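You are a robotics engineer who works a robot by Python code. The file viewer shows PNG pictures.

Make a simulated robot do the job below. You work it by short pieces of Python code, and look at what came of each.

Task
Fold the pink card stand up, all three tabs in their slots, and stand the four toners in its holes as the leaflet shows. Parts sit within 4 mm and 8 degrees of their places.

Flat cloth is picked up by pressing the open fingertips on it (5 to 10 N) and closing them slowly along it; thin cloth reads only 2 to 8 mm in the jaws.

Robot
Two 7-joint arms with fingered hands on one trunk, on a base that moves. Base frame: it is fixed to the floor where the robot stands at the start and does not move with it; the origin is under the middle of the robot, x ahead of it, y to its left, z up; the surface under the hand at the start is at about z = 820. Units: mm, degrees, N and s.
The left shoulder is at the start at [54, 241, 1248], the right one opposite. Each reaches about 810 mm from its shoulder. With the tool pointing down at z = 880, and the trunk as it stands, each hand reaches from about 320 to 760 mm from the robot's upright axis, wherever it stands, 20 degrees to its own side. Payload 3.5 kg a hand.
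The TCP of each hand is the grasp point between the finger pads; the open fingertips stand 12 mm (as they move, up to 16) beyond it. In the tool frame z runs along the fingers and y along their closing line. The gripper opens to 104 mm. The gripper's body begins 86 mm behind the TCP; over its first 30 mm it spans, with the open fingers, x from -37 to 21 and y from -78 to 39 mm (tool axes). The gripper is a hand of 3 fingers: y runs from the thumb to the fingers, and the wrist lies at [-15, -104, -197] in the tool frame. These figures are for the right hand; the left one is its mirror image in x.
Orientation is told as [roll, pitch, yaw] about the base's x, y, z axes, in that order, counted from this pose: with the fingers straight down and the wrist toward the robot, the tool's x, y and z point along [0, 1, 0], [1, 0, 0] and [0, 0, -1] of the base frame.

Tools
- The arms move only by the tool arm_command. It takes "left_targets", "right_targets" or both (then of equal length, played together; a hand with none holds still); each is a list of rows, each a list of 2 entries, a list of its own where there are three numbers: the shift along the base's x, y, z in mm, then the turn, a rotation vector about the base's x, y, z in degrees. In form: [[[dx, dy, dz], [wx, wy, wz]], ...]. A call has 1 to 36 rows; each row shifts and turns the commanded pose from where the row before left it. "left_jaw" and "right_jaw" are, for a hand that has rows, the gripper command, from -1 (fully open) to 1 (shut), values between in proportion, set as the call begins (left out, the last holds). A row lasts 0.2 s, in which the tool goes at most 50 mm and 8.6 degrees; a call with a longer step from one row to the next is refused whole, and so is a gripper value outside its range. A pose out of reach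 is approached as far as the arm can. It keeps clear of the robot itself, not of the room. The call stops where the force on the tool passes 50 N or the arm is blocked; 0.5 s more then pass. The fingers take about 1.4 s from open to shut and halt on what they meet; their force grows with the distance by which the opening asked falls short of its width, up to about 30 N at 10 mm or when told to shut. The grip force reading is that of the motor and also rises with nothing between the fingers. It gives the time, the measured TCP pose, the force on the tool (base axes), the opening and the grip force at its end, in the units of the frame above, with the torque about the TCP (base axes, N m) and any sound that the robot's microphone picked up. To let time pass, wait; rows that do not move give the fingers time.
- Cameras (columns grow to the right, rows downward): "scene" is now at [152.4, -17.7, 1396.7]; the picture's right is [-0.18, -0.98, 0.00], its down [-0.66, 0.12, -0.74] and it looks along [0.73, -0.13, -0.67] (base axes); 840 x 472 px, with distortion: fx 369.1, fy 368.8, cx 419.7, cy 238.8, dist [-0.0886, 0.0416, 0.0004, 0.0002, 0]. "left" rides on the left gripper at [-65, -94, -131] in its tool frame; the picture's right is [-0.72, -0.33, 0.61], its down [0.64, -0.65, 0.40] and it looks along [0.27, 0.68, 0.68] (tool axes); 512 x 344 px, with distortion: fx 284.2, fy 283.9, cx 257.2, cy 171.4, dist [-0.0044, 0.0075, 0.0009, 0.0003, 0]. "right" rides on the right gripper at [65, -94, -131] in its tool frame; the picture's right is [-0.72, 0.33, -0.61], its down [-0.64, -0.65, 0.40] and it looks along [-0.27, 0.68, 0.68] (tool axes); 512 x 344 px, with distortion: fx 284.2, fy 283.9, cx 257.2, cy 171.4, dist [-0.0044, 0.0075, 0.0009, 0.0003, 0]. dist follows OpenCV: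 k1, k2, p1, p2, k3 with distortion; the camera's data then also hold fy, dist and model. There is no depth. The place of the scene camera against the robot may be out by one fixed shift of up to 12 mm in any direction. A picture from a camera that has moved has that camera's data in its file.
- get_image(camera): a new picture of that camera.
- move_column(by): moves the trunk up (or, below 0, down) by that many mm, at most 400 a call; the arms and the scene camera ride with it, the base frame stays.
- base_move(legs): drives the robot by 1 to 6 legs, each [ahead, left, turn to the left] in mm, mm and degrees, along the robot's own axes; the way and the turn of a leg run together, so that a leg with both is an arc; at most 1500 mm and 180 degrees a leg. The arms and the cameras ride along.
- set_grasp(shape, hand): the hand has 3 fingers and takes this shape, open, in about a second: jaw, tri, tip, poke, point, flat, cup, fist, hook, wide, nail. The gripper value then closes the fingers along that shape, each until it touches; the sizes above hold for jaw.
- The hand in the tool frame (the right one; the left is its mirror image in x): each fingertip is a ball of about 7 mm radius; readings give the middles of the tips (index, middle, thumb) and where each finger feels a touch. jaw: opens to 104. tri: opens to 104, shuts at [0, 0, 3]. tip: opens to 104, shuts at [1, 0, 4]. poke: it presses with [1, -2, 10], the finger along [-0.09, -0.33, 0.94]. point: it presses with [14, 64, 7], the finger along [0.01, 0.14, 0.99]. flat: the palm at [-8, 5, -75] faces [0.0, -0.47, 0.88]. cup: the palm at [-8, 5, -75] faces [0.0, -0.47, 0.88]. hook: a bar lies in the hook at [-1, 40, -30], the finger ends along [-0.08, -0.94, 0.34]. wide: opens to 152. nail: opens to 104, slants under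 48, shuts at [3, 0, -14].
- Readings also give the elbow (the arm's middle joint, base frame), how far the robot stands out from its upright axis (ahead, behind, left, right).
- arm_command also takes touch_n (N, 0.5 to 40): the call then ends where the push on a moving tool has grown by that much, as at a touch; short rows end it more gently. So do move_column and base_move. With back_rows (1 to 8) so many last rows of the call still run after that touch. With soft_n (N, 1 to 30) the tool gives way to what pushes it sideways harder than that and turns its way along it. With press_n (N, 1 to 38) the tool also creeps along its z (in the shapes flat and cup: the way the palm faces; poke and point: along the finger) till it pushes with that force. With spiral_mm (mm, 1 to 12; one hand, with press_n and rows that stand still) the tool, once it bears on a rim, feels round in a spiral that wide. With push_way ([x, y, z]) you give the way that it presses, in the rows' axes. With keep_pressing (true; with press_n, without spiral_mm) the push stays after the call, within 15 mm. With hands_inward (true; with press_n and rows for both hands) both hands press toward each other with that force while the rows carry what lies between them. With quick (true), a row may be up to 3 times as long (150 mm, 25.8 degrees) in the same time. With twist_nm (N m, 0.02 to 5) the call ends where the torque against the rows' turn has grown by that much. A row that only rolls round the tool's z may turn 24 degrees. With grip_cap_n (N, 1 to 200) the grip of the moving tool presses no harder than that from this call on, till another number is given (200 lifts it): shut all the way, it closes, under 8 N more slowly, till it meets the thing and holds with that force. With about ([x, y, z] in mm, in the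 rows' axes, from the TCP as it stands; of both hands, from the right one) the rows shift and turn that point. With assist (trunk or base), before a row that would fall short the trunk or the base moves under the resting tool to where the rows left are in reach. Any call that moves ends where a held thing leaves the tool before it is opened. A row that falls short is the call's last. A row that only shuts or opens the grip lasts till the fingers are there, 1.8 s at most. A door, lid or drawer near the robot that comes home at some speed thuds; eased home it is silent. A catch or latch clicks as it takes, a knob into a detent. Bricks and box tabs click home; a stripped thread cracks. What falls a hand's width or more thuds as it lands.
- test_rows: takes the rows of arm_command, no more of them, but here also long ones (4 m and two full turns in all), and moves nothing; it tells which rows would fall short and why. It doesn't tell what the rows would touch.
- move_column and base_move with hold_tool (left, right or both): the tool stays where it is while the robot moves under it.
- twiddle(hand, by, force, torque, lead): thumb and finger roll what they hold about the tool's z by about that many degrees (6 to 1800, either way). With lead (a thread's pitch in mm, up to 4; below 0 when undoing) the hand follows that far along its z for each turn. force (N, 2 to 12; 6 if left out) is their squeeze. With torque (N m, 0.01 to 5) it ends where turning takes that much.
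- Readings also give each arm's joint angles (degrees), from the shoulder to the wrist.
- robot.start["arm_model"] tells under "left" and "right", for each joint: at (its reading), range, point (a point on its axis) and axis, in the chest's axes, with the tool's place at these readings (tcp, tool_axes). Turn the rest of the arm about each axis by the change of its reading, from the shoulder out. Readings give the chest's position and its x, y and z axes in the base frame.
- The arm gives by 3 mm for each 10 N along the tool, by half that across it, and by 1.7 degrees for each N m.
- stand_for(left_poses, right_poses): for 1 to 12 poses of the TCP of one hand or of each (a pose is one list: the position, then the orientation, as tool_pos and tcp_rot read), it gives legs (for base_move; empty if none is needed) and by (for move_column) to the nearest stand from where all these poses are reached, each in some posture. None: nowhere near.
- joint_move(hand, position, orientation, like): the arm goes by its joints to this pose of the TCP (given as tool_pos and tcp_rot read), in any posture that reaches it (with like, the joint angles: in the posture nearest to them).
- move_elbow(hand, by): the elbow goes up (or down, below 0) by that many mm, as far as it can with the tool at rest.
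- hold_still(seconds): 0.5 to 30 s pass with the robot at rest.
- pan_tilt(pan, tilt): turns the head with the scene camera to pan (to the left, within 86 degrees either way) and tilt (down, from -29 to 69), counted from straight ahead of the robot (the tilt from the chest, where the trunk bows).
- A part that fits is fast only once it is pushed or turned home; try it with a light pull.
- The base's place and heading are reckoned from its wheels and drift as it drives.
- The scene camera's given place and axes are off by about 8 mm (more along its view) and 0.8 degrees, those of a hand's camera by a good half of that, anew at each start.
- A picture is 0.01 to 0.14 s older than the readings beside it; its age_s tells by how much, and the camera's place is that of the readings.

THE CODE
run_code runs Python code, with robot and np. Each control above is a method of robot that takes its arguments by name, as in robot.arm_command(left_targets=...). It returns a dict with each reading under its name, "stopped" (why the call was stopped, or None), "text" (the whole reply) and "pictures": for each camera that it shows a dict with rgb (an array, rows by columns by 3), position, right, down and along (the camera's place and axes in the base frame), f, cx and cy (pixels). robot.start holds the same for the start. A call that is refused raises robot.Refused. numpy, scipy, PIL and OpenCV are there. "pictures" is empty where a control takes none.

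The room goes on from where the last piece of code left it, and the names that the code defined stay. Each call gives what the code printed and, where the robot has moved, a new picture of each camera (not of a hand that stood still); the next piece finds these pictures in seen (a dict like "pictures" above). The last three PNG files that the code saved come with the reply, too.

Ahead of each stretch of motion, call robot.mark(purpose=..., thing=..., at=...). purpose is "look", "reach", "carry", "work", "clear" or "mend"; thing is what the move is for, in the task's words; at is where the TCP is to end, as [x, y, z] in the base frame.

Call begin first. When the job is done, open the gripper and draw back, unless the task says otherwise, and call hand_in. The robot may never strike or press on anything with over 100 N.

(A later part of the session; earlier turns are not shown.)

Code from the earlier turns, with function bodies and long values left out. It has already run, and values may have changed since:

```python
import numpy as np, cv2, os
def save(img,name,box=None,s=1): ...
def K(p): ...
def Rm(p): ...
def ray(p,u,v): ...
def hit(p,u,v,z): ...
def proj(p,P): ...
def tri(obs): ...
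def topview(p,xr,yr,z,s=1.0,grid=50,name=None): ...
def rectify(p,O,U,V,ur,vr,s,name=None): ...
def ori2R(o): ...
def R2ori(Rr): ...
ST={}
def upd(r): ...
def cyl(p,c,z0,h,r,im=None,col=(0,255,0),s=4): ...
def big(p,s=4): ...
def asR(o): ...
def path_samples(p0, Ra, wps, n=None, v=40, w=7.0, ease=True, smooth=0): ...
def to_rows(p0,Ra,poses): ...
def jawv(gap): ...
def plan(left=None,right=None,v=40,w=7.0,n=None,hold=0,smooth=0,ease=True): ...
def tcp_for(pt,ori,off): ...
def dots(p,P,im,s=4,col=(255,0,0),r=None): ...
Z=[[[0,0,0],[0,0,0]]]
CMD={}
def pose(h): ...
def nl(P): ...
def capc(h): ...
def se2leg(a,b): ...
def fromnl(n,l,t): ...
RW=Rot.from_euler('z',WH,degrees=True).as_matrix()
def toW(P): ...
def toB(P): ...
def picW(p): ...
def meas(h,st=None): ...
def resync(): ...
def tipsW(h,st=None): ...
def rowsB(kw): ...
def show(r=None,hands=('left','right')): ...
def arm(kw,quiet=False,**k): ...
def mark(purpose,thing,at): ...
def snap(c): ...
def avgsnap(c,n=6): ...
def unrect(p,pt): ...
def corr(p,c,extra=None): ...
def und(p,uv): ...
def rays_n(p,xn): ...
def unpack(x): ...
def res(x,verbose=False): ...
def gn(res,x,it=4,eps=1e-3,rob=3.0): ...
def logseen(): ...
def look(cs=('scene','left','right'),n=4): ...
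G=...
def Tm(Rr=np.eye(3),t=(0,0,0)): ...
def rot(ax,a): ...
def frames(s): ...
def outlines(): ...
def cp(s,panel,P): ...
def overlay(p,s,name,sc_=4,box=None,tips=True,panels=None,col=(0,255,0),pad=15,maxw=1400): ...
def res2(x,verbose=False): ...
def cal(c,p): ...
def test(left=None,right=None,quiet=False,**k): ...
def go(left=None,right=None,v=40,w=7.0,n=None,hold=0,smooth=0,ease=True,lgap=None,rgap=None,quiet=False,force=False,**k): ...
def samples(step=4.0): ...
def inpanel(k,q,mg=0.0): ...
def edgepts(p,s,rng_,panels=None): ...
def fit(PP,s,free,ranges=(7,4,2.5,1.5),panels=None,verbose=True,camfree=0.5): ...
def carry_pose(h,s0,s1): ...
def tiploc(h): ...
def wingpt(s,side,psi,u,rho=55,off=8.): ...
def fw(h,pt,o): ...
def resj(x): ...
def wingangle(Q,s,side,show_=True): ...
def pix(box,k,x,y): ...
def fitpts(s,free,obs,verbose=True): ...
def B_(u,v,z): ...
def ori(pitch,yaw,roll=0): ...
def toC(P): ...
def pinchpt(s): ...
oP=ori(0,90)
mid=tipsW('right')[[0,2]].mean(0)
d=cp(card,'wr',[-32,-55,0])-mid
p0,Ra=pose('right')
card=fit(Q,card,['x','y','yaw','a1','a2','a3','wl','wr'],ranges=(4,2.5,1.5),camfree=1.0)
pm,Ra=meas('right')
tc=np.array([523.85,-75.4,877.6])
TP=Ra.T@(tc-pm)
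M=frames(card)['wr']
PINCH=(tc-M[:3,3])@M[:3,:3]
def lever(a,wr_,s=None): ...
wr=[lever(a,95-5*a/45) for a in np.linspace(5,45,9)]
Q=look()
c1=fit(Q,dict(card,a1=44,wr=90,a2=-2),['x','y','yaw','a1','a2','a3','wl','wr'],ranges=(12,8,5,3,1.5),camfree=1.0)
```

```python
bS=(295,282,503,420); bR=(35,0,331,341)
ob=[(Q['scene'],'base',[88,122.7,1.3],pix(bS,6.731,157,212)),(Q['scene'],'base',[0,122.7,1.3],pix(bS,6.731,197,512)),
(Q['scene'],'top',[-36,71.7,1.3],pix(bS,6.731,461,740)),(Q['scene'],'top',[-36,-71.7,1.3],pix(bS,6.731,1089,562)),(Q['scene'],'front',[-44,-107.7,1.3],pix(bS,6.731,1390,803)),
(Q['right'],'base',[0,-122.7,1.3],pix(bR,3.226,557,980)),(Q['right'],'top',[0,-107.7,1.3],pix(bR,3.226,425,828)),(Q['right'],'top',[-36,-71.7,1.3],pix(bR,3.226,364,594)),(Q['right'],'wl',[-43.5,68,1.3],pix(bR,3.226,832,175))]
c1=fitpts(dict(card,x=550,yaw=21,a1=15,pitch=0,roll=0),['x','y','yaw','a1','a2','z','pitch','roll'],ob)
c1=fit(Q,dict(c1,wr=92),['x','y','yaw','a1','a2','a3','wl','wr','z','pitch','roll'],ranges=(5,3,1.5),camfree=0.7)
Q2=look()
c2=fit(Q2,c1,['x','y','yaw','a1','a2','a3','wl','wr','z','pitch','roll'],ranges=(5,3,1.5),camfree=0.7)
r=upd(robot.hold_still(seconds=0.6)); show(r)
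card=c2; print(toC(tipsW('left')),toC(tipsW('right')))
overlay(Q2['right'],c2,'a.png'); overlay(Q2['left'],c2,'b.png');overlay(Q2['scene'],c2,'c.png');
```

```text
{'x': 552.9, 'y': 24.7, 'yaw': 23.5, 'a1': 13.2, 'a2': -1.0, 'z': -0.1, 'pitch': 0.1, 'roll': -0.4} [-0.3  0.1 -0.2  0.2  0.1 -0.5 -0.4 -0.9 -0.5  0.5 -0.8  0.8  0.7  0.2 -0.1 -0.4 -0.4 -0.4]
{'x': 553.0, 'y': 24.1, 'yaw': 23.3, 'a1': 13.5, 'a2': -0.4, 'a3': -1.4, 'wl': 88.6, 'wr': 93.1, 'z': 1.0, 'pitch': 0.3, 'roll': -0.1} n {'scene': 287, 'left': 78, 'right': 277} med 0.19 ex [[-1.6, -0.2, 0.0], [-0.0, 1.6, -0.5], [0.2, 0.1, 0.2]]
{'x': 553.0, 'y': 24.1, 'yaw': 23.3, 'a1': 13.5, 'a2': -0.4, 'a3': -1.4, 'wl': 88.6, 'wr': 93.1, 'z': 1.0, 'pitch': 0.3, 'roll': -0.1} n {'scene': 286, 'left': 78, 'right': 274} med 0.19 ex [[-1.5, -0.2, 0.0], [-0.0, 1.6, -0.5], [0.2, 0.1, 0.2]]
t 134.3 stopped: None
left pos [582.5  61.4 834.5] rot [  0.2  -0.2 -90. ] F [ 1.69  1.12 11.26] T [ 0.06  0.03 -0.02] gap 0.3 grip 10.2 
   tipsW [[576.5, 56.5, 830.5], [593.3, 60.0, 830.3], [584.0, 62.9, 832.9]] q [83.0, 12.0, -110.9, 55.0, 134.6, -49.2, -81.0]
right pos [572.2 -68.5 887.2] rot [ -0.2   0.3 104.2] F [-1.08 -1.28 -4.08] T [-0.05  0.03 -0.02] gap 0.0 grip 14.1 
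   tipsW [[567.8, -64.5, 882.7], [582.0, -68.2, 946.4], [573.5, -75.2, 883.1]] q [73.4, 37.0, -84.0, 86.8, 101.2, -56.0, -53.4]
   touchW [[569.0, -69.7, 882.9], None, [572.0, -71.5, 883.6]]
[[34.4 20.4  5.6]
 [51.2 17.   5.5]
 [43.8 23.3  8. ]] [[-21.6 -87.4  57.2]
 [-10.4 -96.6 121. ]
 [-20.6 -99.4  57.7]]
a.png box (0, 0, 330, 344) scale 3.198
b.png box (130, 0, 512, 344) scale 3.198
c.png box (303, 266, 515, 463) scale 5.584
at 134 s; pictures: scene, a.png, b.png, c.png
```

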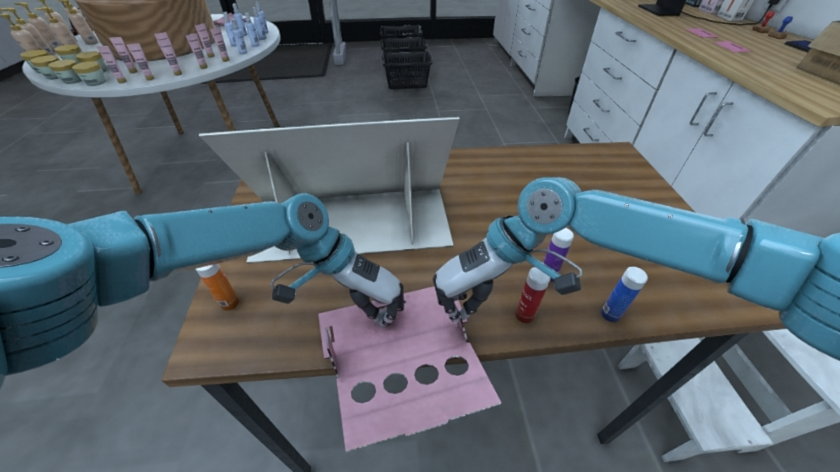

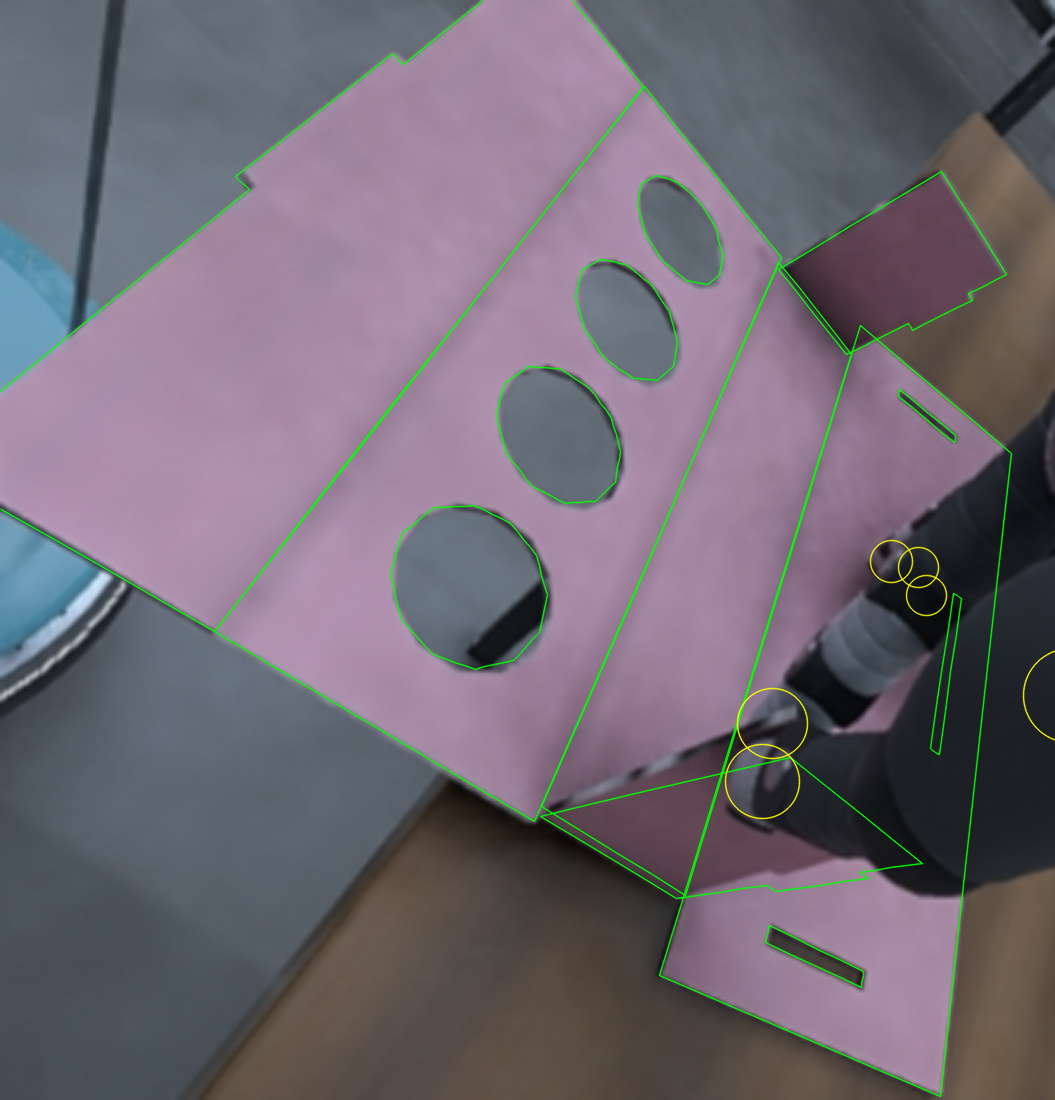

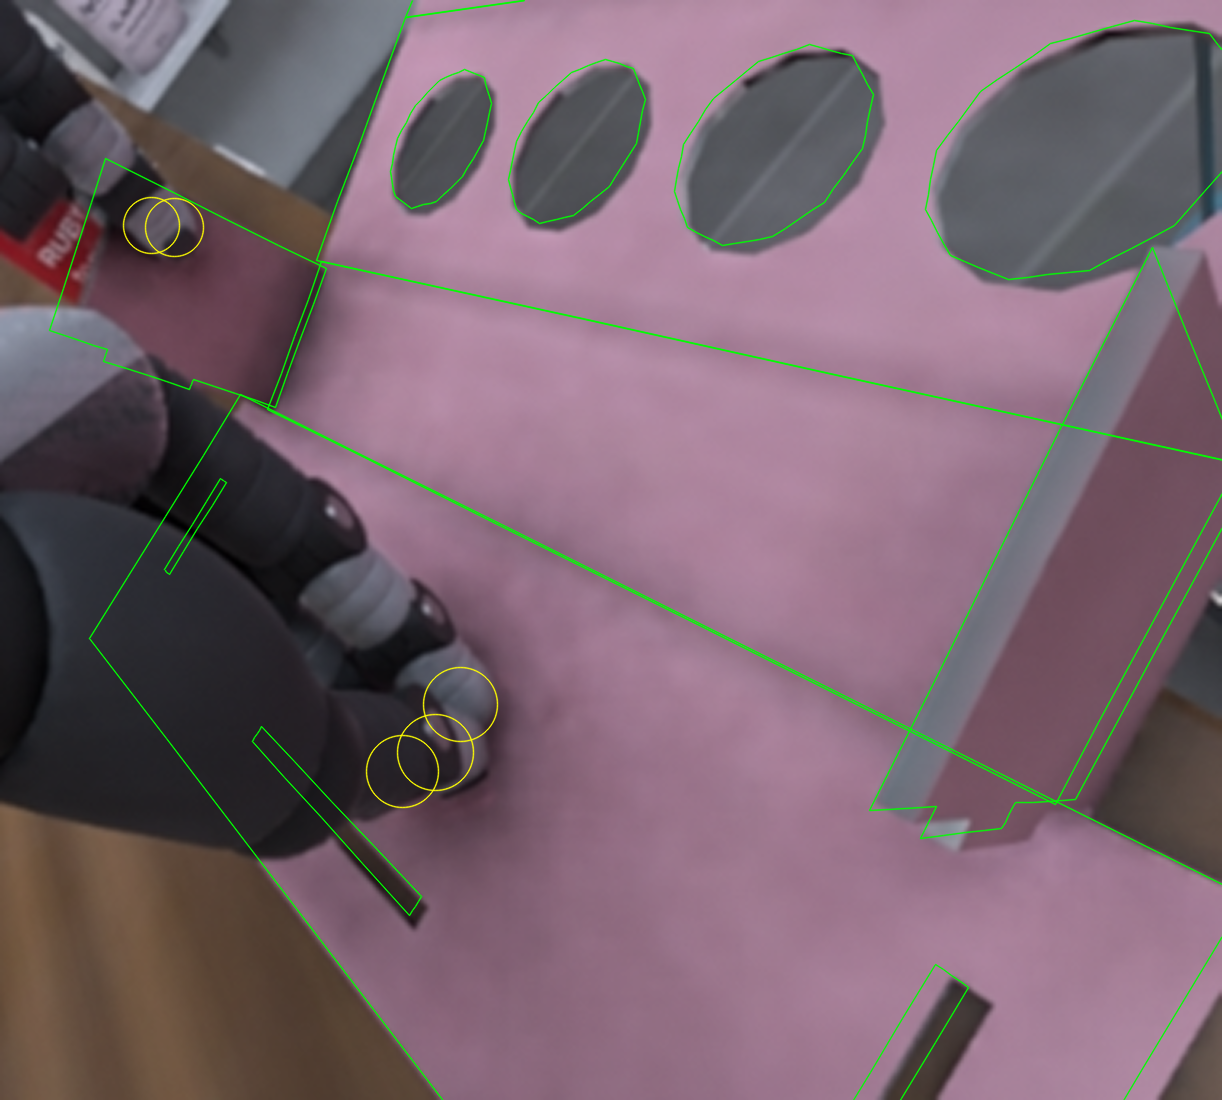

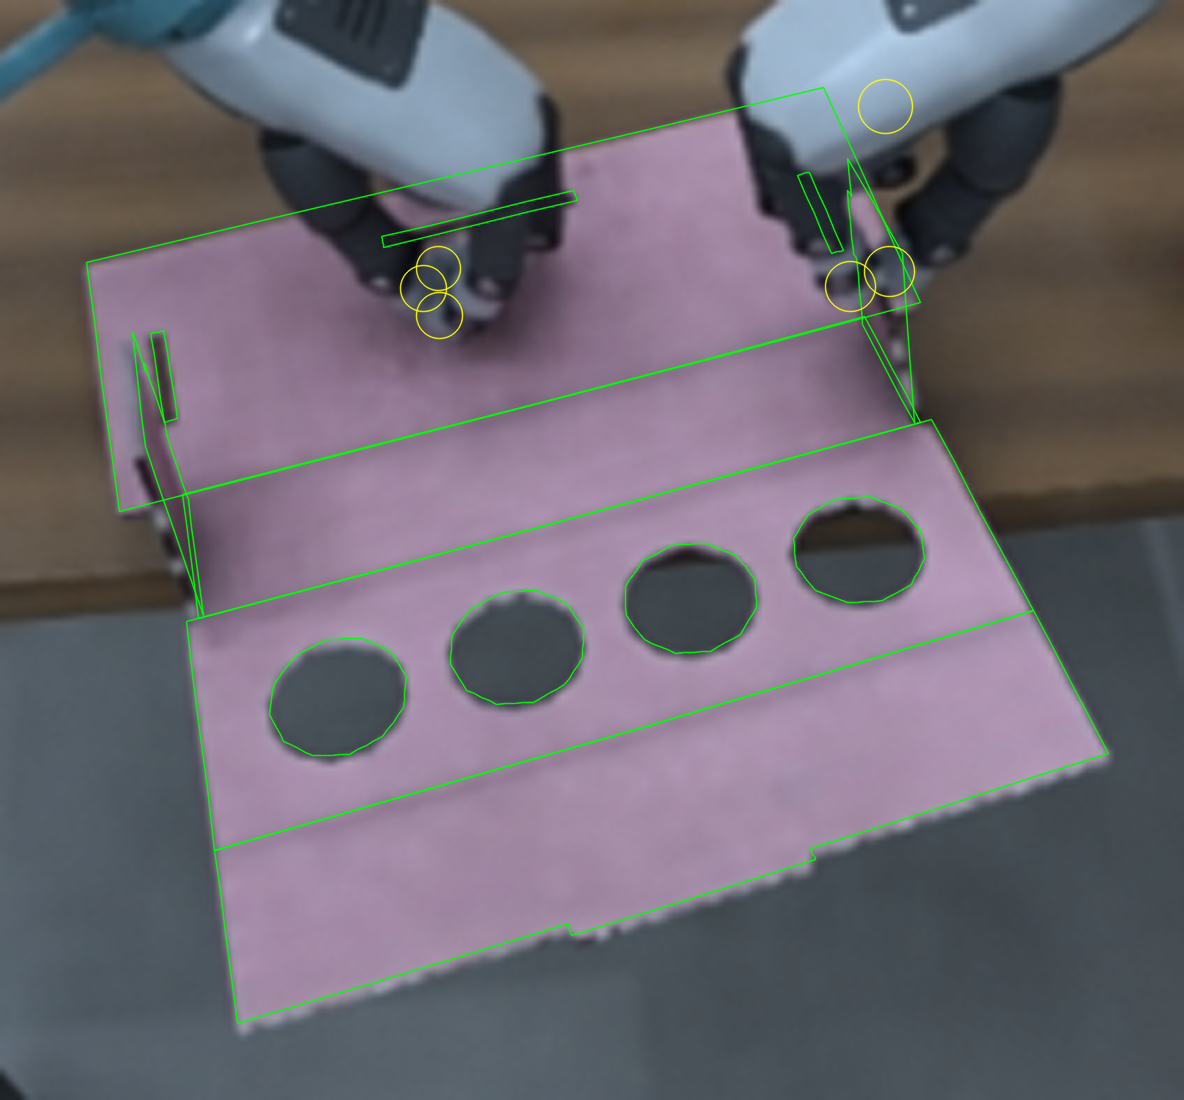

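```python
card.update(z=0,pitch=0,roll=0,x=552.6,y=24.3)
p0,Ra=meas('left'); CMD['left']=(p0,Ra)
mark('mend','base of the card stand',p0+[0,0,-2])
r=go([(p0+[0,0,-1],rot('z',8)@Ra)],None,n=3,hold=3,press_n=21,keep_pressing=True); show(None,['right'])
Q=look()
card=fit(Q,dict(card,wr=101),['x','y','yaw','a1','a2','a3','wl','wr'],ranges=(5,3,1.5),camfree=0.8)
def pinch_now(s):
    pm,Ra=meas('right'); X=pm+Ra@TP; M=frames(s)['wall']; L=(X-M[:3,3])@M[:3,:3]
    ang=np.degrees(np.arctan2(L[2],-L[1]-G['hw'])); return np.array([L[0],-np.hypot(L[2],-L[1]-G['hw']),0]),ang
print(pinch_now(card),toC(tipsW('left')))
```

```text
t 135.7 stopped: None
left pos [583.1  61.4 834.4] rot [  0.2  -0.3 -82.1] F [-1.86  2.93 21.06] T [ 0.07  0.12 -0.03] gap 0.3 grip 9.9 
   tipsW [[578.3, 55.3, 831.1], [594.0, 61.4, 830.2], [584.4, 63.0, 832.8]] q [84.3, 14.5, -112.9, 61.3, 132.7, -41.2, -71.5]
   touchW [None, None, [581.2, 64.1, 826.1]]
t 135.7 stopped: None
right pos [572.5 -67.9 887.5] rot [ -0.3   0.4 104. ] F [ 0.22 -0.96 -6.7 ] T [-0.01 -0.04 -0.01] gap 0.0 grip 13.9 
   tipsW [[568.1, -63.9, 882.9], [582.1, -67.5, 946.8], [573.1, -74.4, 884.3]] q [73.3, 37.0, -84.0, 86.8, 101.2, -55.9, -53.4]
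{'x': 551.3, 'y': 23.8, 'yaw': 23.3, 'a1': 12.2, 'a2': -0.4, 'a3': -2.0, 'wl': 87.6, 'wr': 101.7, 'z': 0, 'pitch': 0, 'roll': 0} n {'scene': 282, 'left': 116, 'right': 207} med 0.15 ex [[-0.0, 0.1, 0.8], [-0.3, 1.1, 0.1], [0.7, -0.6, -0.7]]
(array([-29.71637635, -56.99085966,   0.        ]), np.float64(101.31108382173736)) [[37.3 18.3  7. ]
 [54.1 17.7  6.1]
 [45.9 22.9  8.7]]
at 136 s; pictures: scene, left
```

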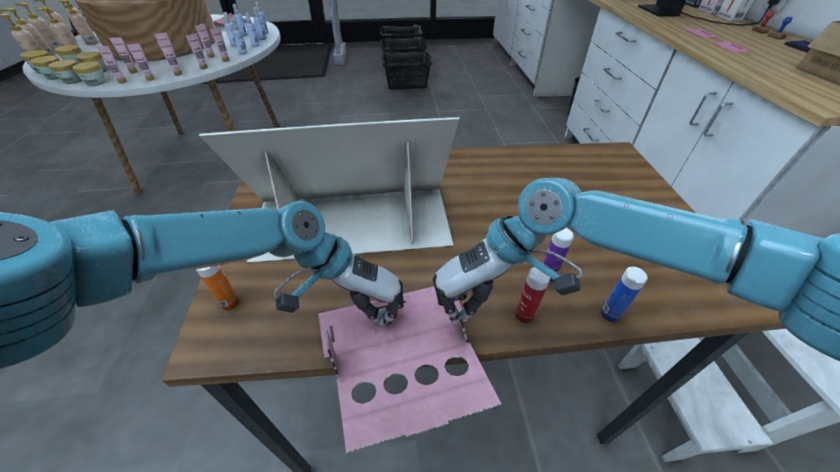

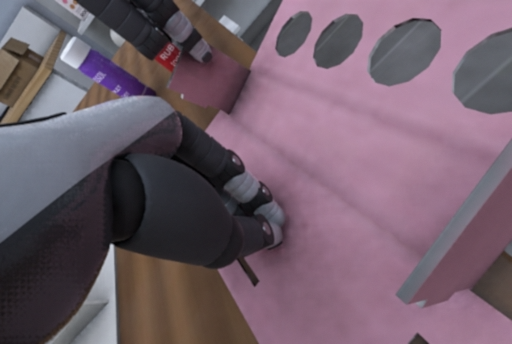

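```python
def polar(s):
    pm,Ra=meas('right'); X=pm+Ra@TP; M=frames(s)['base']; L=(X-M[:3,3])@M[:3,:3]
    return round(np.degrees(np.arctan2(L[2],L[0])),1),round(np.hypot(L[0],L[2]),1),round(L[1],1)
def fpolar(s,r=None):
    F=np.array(r['right_mean force'] if r is not None and 'right_mean force' in r else ST['right_force'])@RW@frames(s)['base'][:3,:3]; th=np.radians(polar(s)[0])
    return dict(radial=round(F[0]*np.cos(th)+F[2]*np.sin(th),1),against=round(-F[0]*np.sin(th)+F[2]*np.cos(th),1),lat=round(F[1],1))
def lev(th,rad,v,o): 
    a=np.radians(th); return (tcp_for(cp(card,'base',[rad*np.cos(a),v,rad*np.sin(a)]),o,TP),o)
CMD['right']=meas('right')
th0,r0,v0=polar(card); print(th0,r0,v0,fpolar(card))
oP=[0,0,110]
wr=[lev(th0+(75-th0)*t,62.0,v0+(-102-v0)*t,[0,0,104+6*t]) for t in np.linspace(0.12,1,7)]
print(test(None,wr+[lev(th,62,-104.4,oP) for th in(60,45,28)]))
mark('work','back wall of the card stand',wr[-1][0])
r=go(None,wr,n=7,hold=2,touch_n=14); show(None,['left'])
Q=look()
c1=fit(Q,dict(card,a1=40,wr=92),['x','y','yaw','a1','a2','a3','wl','wr'],ranges=(12,8,5,3,1.5),camfree=1.0)
print(polar(c1),fpolar(c1,r))
overlay(Q['right'],c1,'a.png'); overlay(Q['left'],c1,'b.png');overlay(Q['scene'],c1,'c.png');
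```

```text
105.8 63.3 -93.2 {'radial': np.float64(-6.4), 'against': np.float64(2.0), 'lat': np.float64(-1.0)}
every row is in reach
True
t 137.8 stopped: None
right pos [605.  -62.2 891.6] rot [  0.5  -0.6 109.8] F [-4.21 -2.16  2.24] T [-0.02  0.09 -0.03] gap 0.0 grip 13.8 
   tipsW [[598.8, -59.4, 886.8], [615.6, -61.6, 950.7], [604.0, -69.6, 889.1]] q [74.0, 30.1, -80.7, 71.6, 107.4, -64.4, -67.4]
   touchW [[601.4, -62.4, 888.4], None, [601.7, -65.1, 888.6]]
t 137.8 stopped: None
left pos [584.2  61.3 834.1] rot [  0.5  -0.4 -81.9] F [ 3.97  1.57 20.1 ] T [ 0.03  0.06 -0.03] gap 0.3 grip 10.4 
   tipsW [[579.5, 55.3, 830.8], [595.2, 61.5, 830.0], [585.5, 63.0, 832.5]] q [84.1, 14.5, -112.7, 61.0, 132.6, -41.0, -71.8]
{'x': 555.8, 'y': 24.0, 'yaw': 24.6, 'a1': 33.1, 'a2': 1.3, 'a3': -0.2, 'wl': 91.9, 'wr': 80.0, 'z': 0, 'pitch': 0, 'roll': 0} n {'scene': 215, 'left': 69, 'right': 231} med 0.18 ex [[-1.1, -0.3, -0.4], [0.0, 0.6, -0.6], [0.3, -0.1, 0.1]]
(np.float64(82.8), np.float64(65.5), np.float64(-99.4)) {'radial': np.float64(1.6), 'against': np.float64(5.0), 'lat': np.float64(-0.2)}
a.png box (0, 0, 325, 344) scale 3.198
b.png box (132, 0, 512, 344) scale 3.198
c.png box (302, 264, 516, 429) scale 6.542
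at 138 s; pictures: scene, right, a.png, b.png, c.png
```

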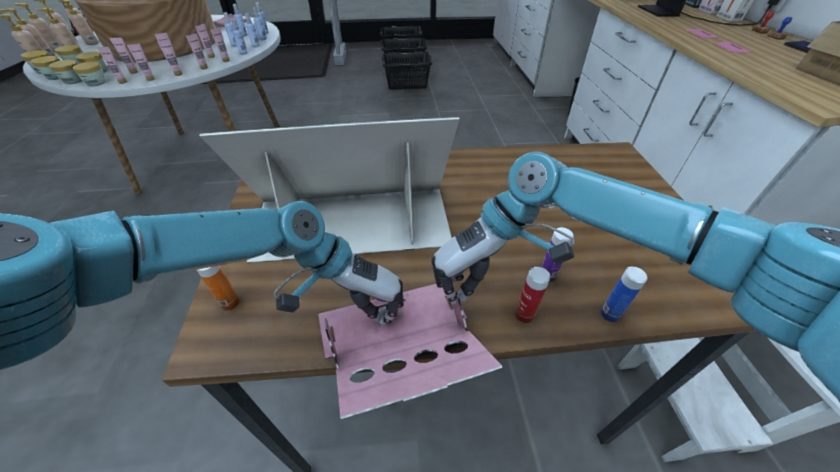

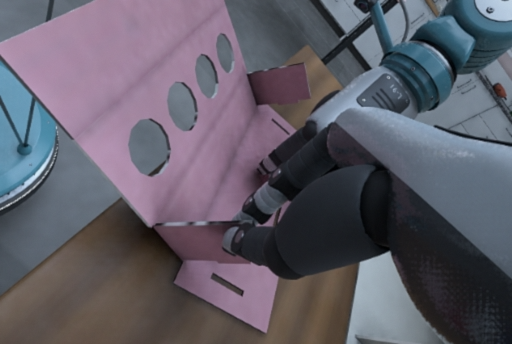

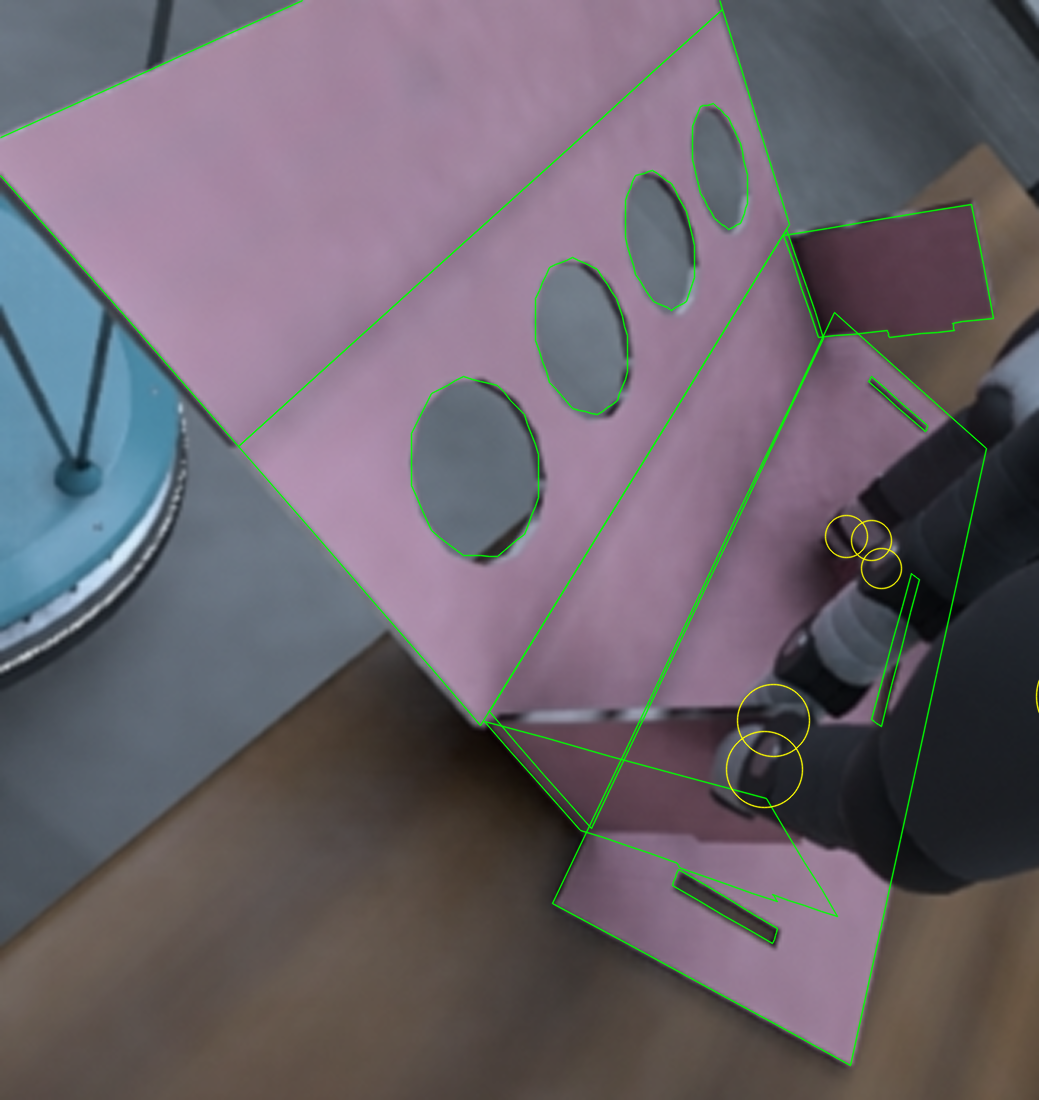

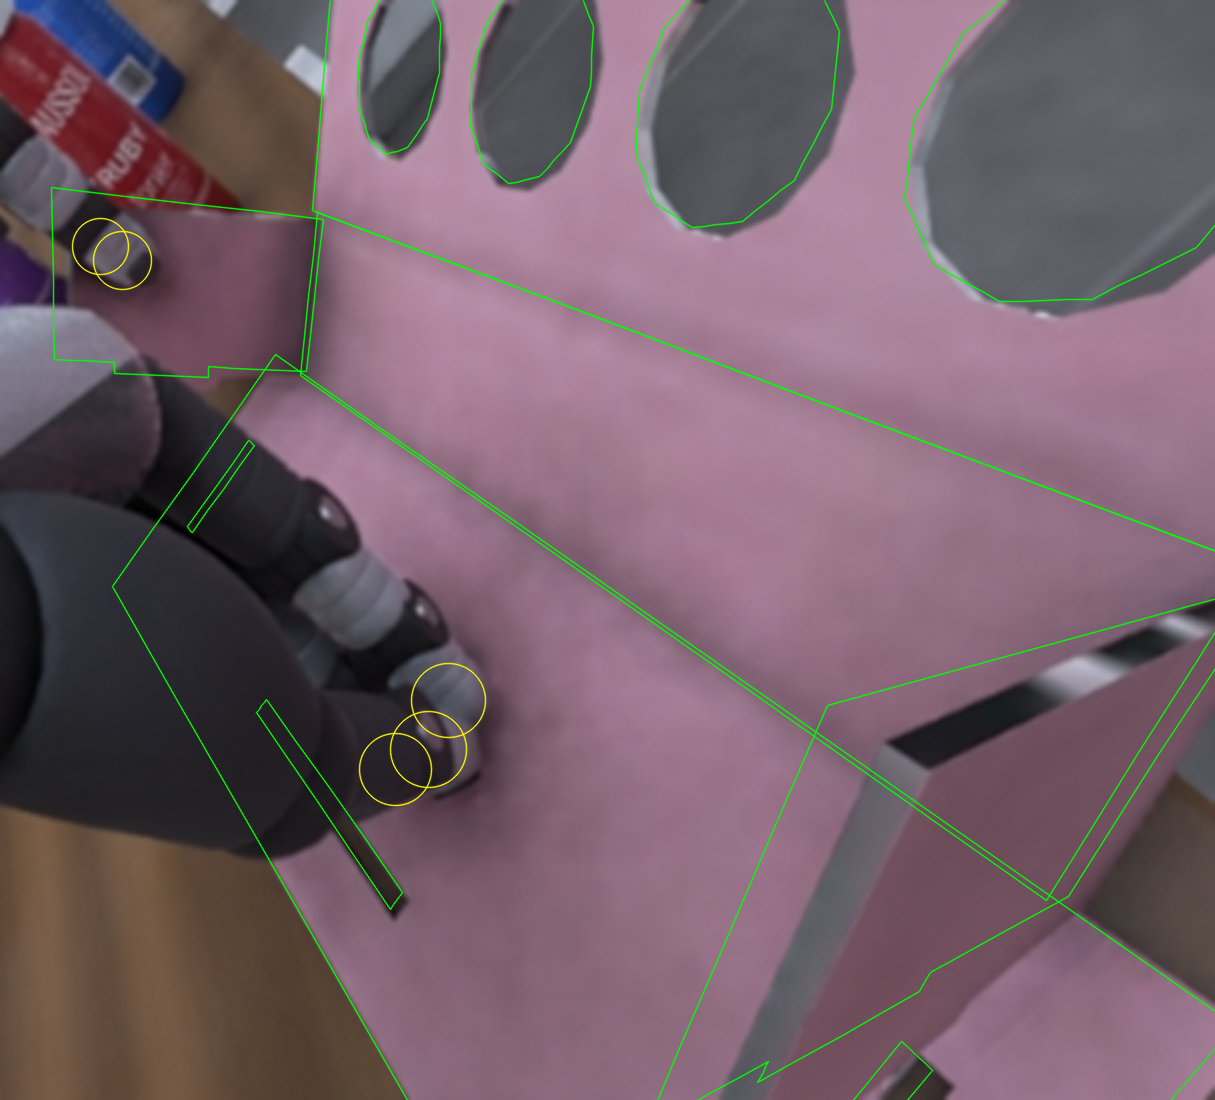

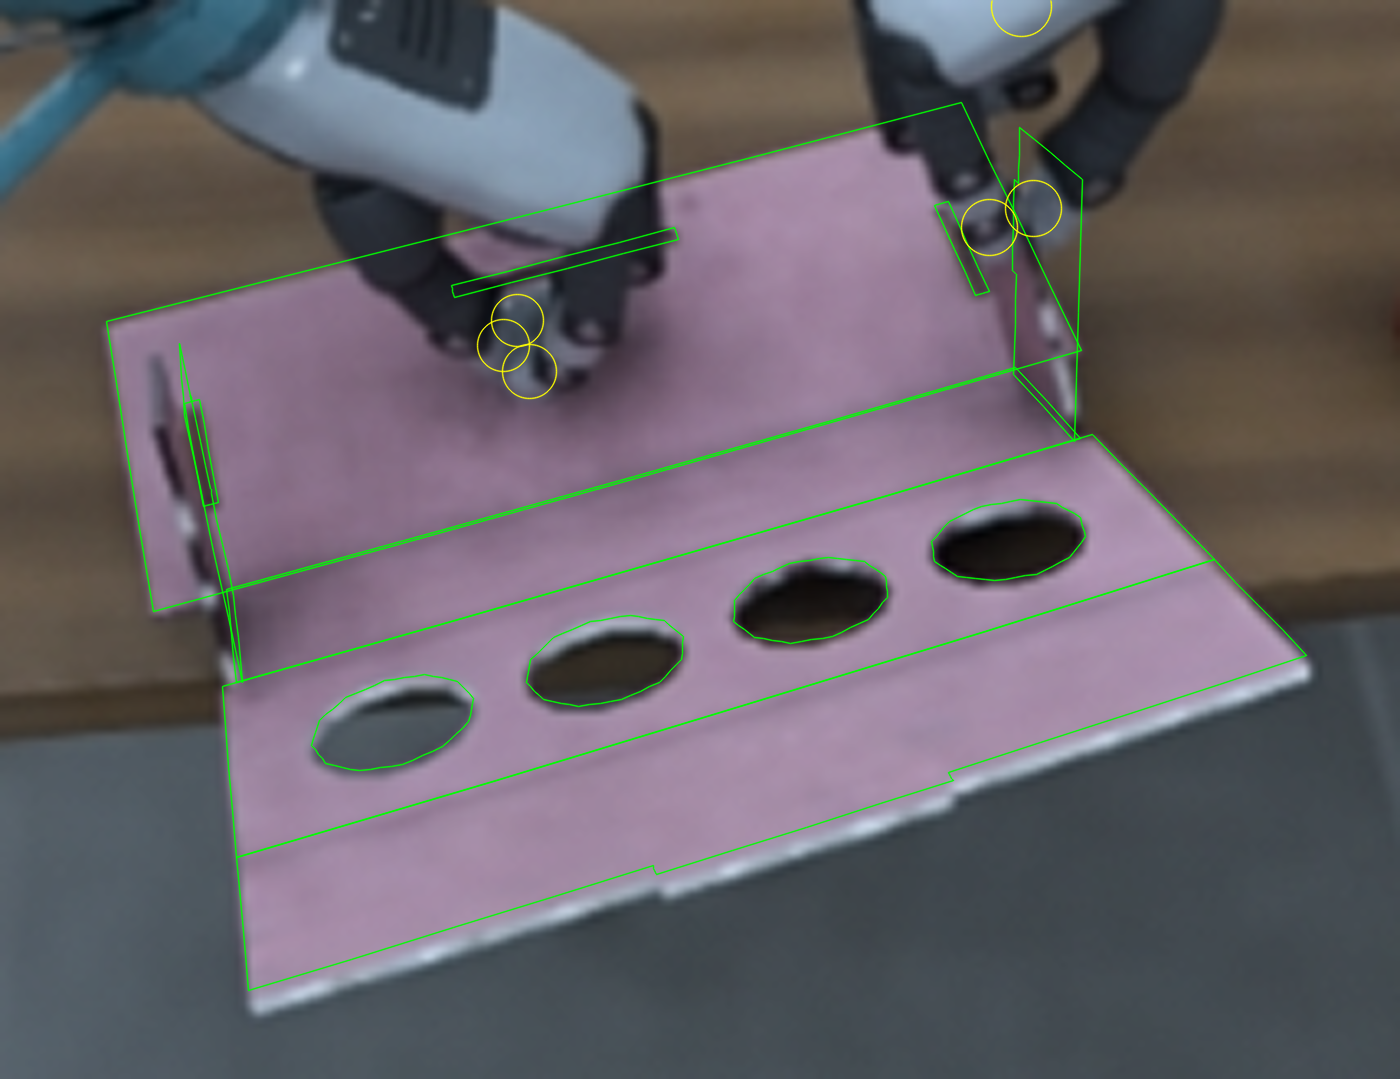

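```python
card=fit(Q,dict(c1,wl=88.5,wr=95),['x','y','yaw','a1','a2','a3','wl','wr'],ranges=(3,2,1.5),camfree=1.0)
th0,r0,v0=polar(card); print(th0,r0,v0,pose('right')[0],meas('right')[0])
oP=[0,0,111]
wr=[lev(th,64.3,v,oP) for th,v in zip(np.linspace(74,46,6),np.linspace(-101,-104.4,6))]
mark('work','back wall of the card stand',wr[-1][0])
r=go(None,wr,n=7,hold=2,touch_n=14); show(None,['left'])
Q=look()
c1=fit(Q,dict(card,a1=71,wr=90),['x','y','yaw','a1','a2','a3'],ranges=(12,8,5,3),camfree=1.0)
c1=fit(Q,c1,['x','y','yaw','a1','a2','a3','wl','wr'],ranges=(3,2,1.5),camfree=1.0)
print(polar(c1),fpolar(c1,r))
overlay(Q['right'],c1,'a.png'); overlay(Q['left'],c1,'b.png');overlay(Q['scene'],c1,'c.png');
```

```text
{'x': 555.8, 'y': 24.0, 'yaw': 24.6, 'a1': 32.9, 'a2': 1.7, 'a3': -0.5, 'wl': 92.5, 'wr': 95.4, 'z': 0, 'pitch': 0, 'roll': 0} n {'scene': 221, 'left': 75, 'right': 228} med 0.17 ex [[-1.0, -0.2, -0.4], [0.0, 0.6, -0.6], [0.3, -0.1, 0.1]]
82.8 65.5 -99.4 [606.45966903 -62.80278454 886.48821789] [604.95159436 -62.17248972 891.6       ]
t 140.3 stopped: None
right pos [640.7 -49.3 878. ] rot [  0.   -0.6 110.9] F [-2.88 -1.23  4.41] T [-0.04  0.11  0.03] gap 0.0 grip 13.8 
   tipsW [[634.5, -46.7, 873.1], [650.8, -48.7, 937.2], [639.9, -56.8, 875.4]] q [74.2, 20.9, -78.8, 53.3, 109.0, -68.8, -77.7]
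   touchW [[636.6, -49.7, 874.2], None, [636.5, -52.2, 874.7]]
t 140.3 stopped: None
left pos [584.2  61.3 834.1] rot [  0.5  -0.4 -81.9] F [ 4.19  2.14 20.3 ] T [0.04 0.01 0.  ] gap 0.3 grip 10.2 
   tipsW [[579.5, 55.3, 830.8], [595.2, 61.5, 830.0], [585.5, 63.0, 832.5]] q [84.1, 14.5, -112.7, 61.0, 132.6, -41.0, -71.8]
{'x': 554.8, 'y': 24.2, 'yaw': 24.7, 'a1': 67.4, 'a2': -0.5, 'a3': 37.2, 'wl': 92.5, 'wr': 90, 'z': 0, 'pitch': 0, 'roll': 0} n {'scene': 66, 'left': 105, 'right': 163} med 0.21 ex [[-0.4, -0.4, -0.0], [-0.1, 1.6, 0.2], [0.7, -0.1, 0.5]]
{'x': 554.9, 'y': 24.2, 'yaw': 24.7, 'a1': 67.5, 'a2': -0.7, 'a3': 36.6, 'wl': 90.4, 'wr': 87.0, 'z': 0, 'pitch': 0, 'roll': 0} n {'scene': 64, 'left': 89, 'right': 163} med 0.17 ex [[-0.2, -0.3, -0.2], [-0.1, 1.2, 0.1], [0.5, -0.0, 0.4]]
(np.float64(47.7), np.float64(69.5), np.float64(-103.2)) {'radial': np.float64(1.2), 'against': np.float64(5.3), 'lat': np.float64(0.1)}
a.png box (118, 0, 334, 323) scale 3.406
b.png box (62, 0, 512, 344) scale 3.111
c.png box (302, 261, 492, 372) scale 7.368
at 140 s; pictures: scene, right, a.png, b.png, c.png
```

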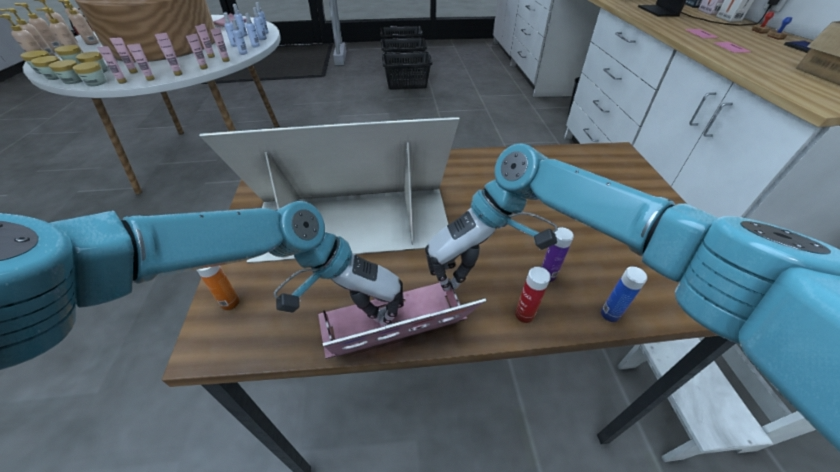

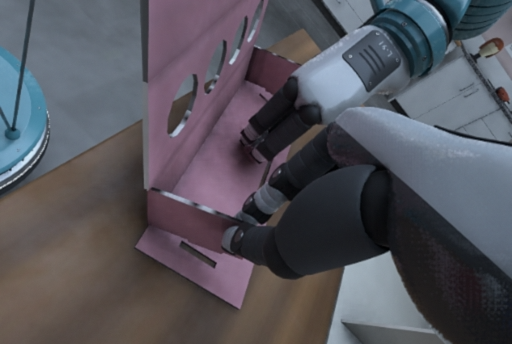

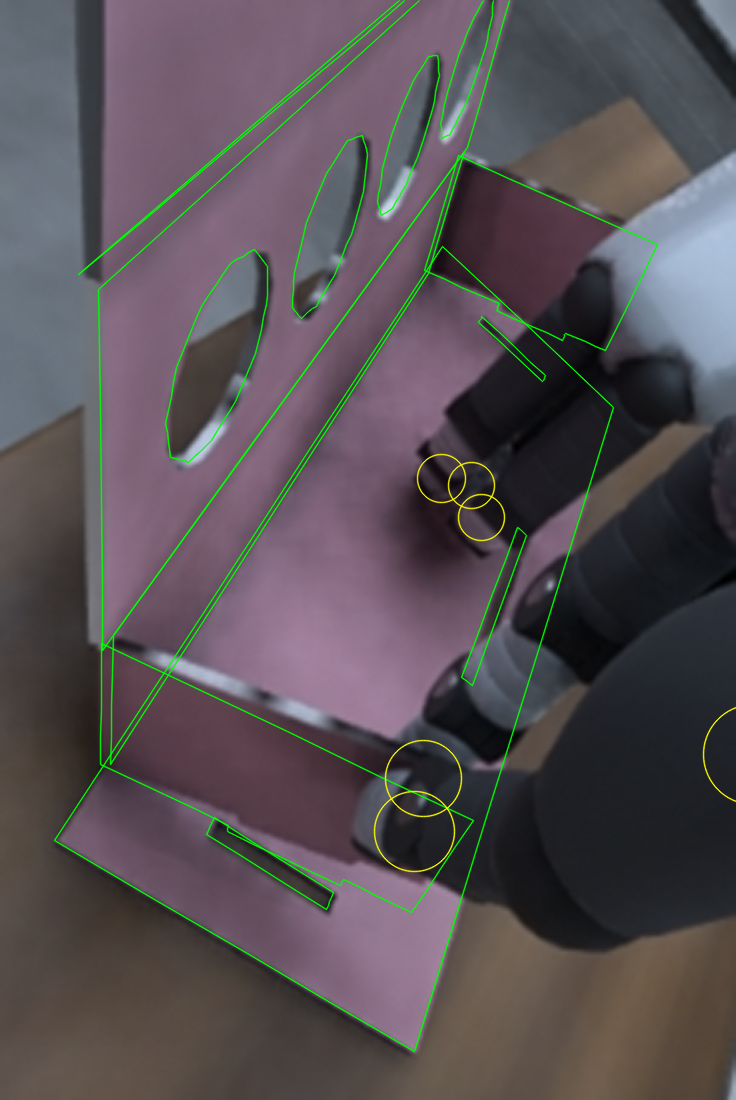

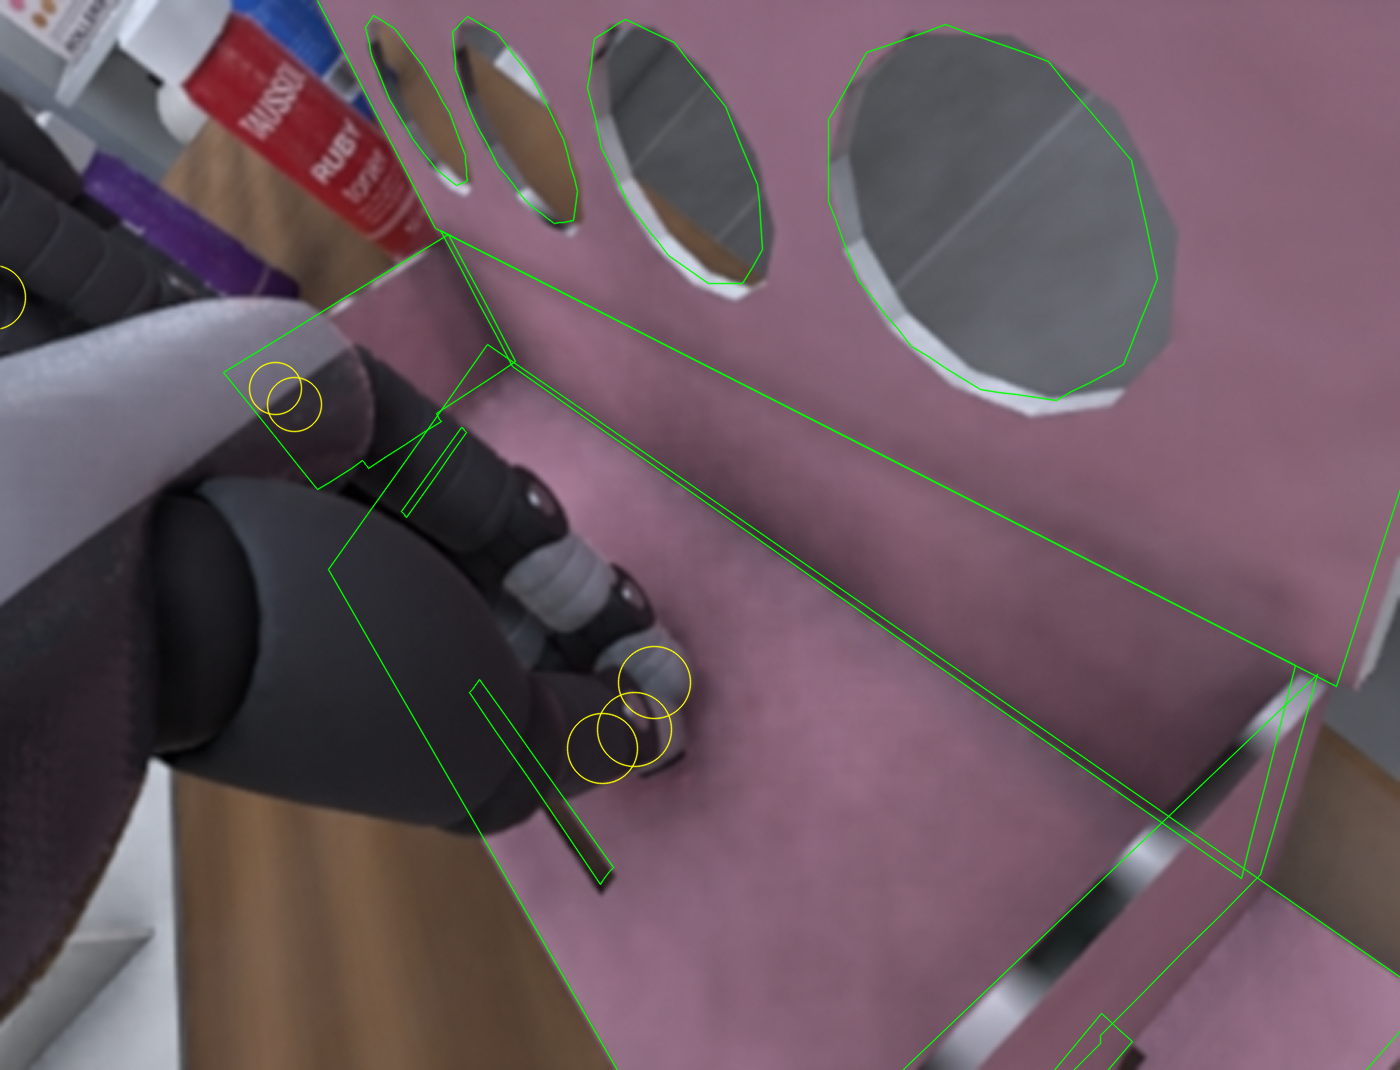

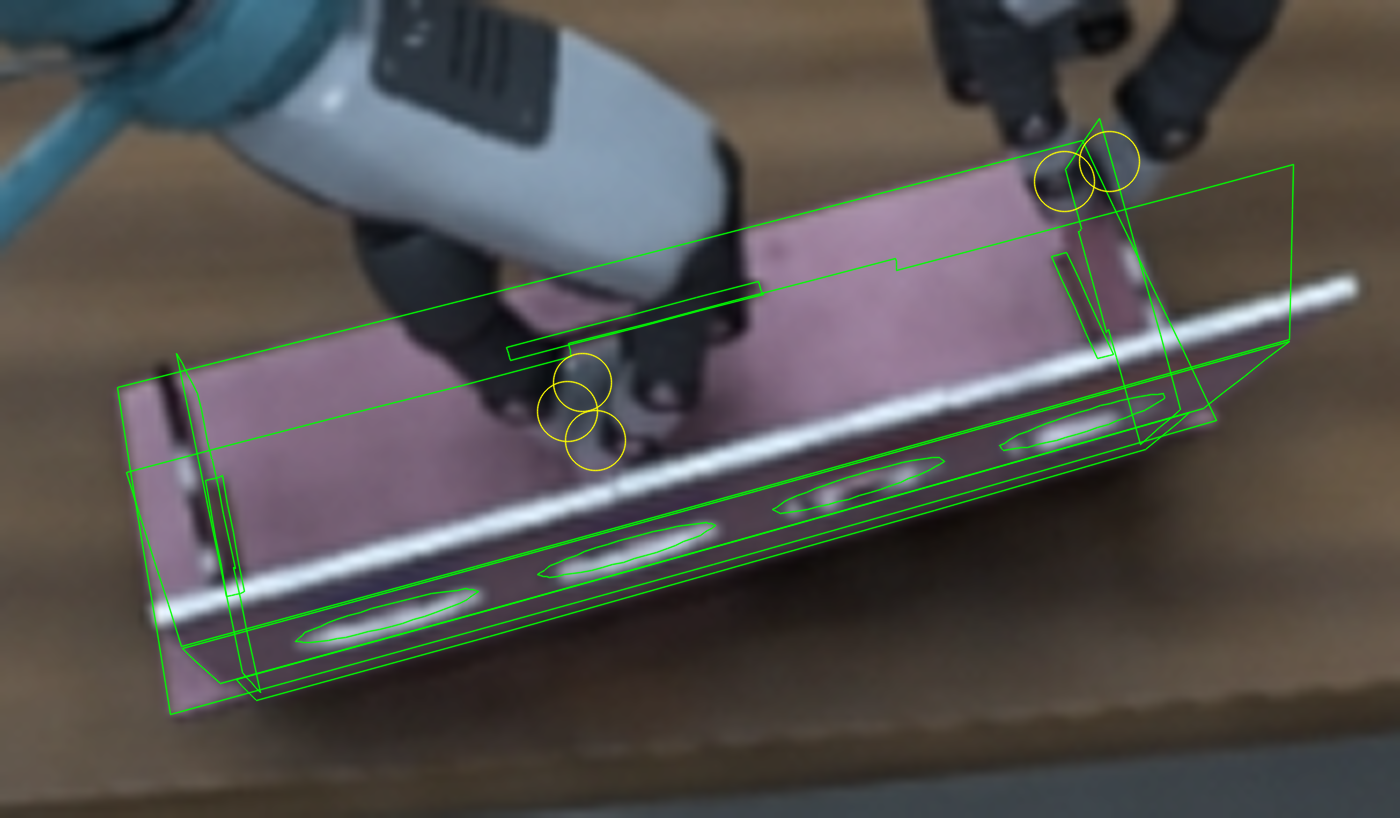

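```python
card=dict(c1,a3=0,wl=88.6,wr=92)
def relC(h,d,dR=None):
    p,Ra=pose(h); return (p+frames(card)['base'][:3,:3]@np.array(d,float),Ra if dR is None else dR@Ra)
def touchC(h,r):
    pm,Ra=meas(h); return [None if t is None else toC(pm+Ra@np.array(t,float)).tolist() for t in r.get(h+'_touch',[])]
wr=[relC('right',[6,-1,-6]),relC('right',[10.5,-1.8,-12.8])]
mark('work','wing tabs of the card stand',wr[-1][0])
r=go(None,wr,n=4,hold=2,touch_n=8); show(None,['left'])
Q=look()
c1=fit(Q,dict(card,a1=81,wr=90),['x','y','yaw','a1','a2'],ranges=(8,5,3,1.5),camfree=1.0,panels=['base','top'])
print(polar(c1),fpolar(c1,r),touchC('right',r))
overlay(Q['right'],c1,'a.png',box=(140,190,290,320)); overlay(Q['left'],c1,'b.png',box=(330,180,512,344));overlay(Q['scene'],c1,'c.png');
```

```text
t 142.1 stopped: None
right pos [649.9 -47.6 866.4] rot [ -0.   -0.5 110.9] F [-1.46 -0.54  4.21] T [-0.04  0.07  0.01] gap 0.0 grip 13.9 
   tipsW [[647.0, -44.7, 862.6], [660.0, -46.8, 925.6], [649.8, -56.2, 863.1]] q [73.7, 17.1, -78.0, 45.0, 109.3, -70.0, -82.5]
   touchW [[648.8, -47.7, 863.1], None, [648.6, -51.1, 863.7]]
t 142.1 stopped: None
left pos [584.2  61.3 834.1] rot [  0.5  -0.4 -81.9] F [ 3.38  1.69 20.3 ] T [0.03 0.03 0.01] gap 0.3 grip 10.9 
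   tipsW [[579.5, 55.3, 830.8], [595.2, 61.5, 830.0], [585.5, 63.0, 832.5]] q [84.1, 14.5, -112.8, 61.0, 132.6, -41.0, -71.7]
{'x': 554.4, 'y': 24.4, 'yaw': 24.8, 'a1': 81.7, 'a2': -0.3, 'a3': 0, 'wl': 88.6, 'wr': 90, 'z': 0, 'pitch': 0, 'roll': 0} n {'scene': 42, 'left': 53, 'right': 67} med 0.13 ex [[-0.2, -0.8, -0.1], [-0.0, 2.0, 0.2], [1.9, 0.1, 0.2]]
(np.float64(35.4), np.float64(68.6), np.float64(-106.0)) {'radial': np.float64(1.2), 'against': np.float64(4.3), 'lat': np.float64(0.1)} [[55.4, -104.6, 39.0], None, [53.8, -107.6, 39.6]]
a.png box (140, 190, 290, 320) scale 8.462
b.png box (330, 180, 512, 344) scale 6.707
c.png box (301, 258, 489, 372) scale 7.447
at 142 s; pictures: scene, right, a.png, b.png, c.png
```

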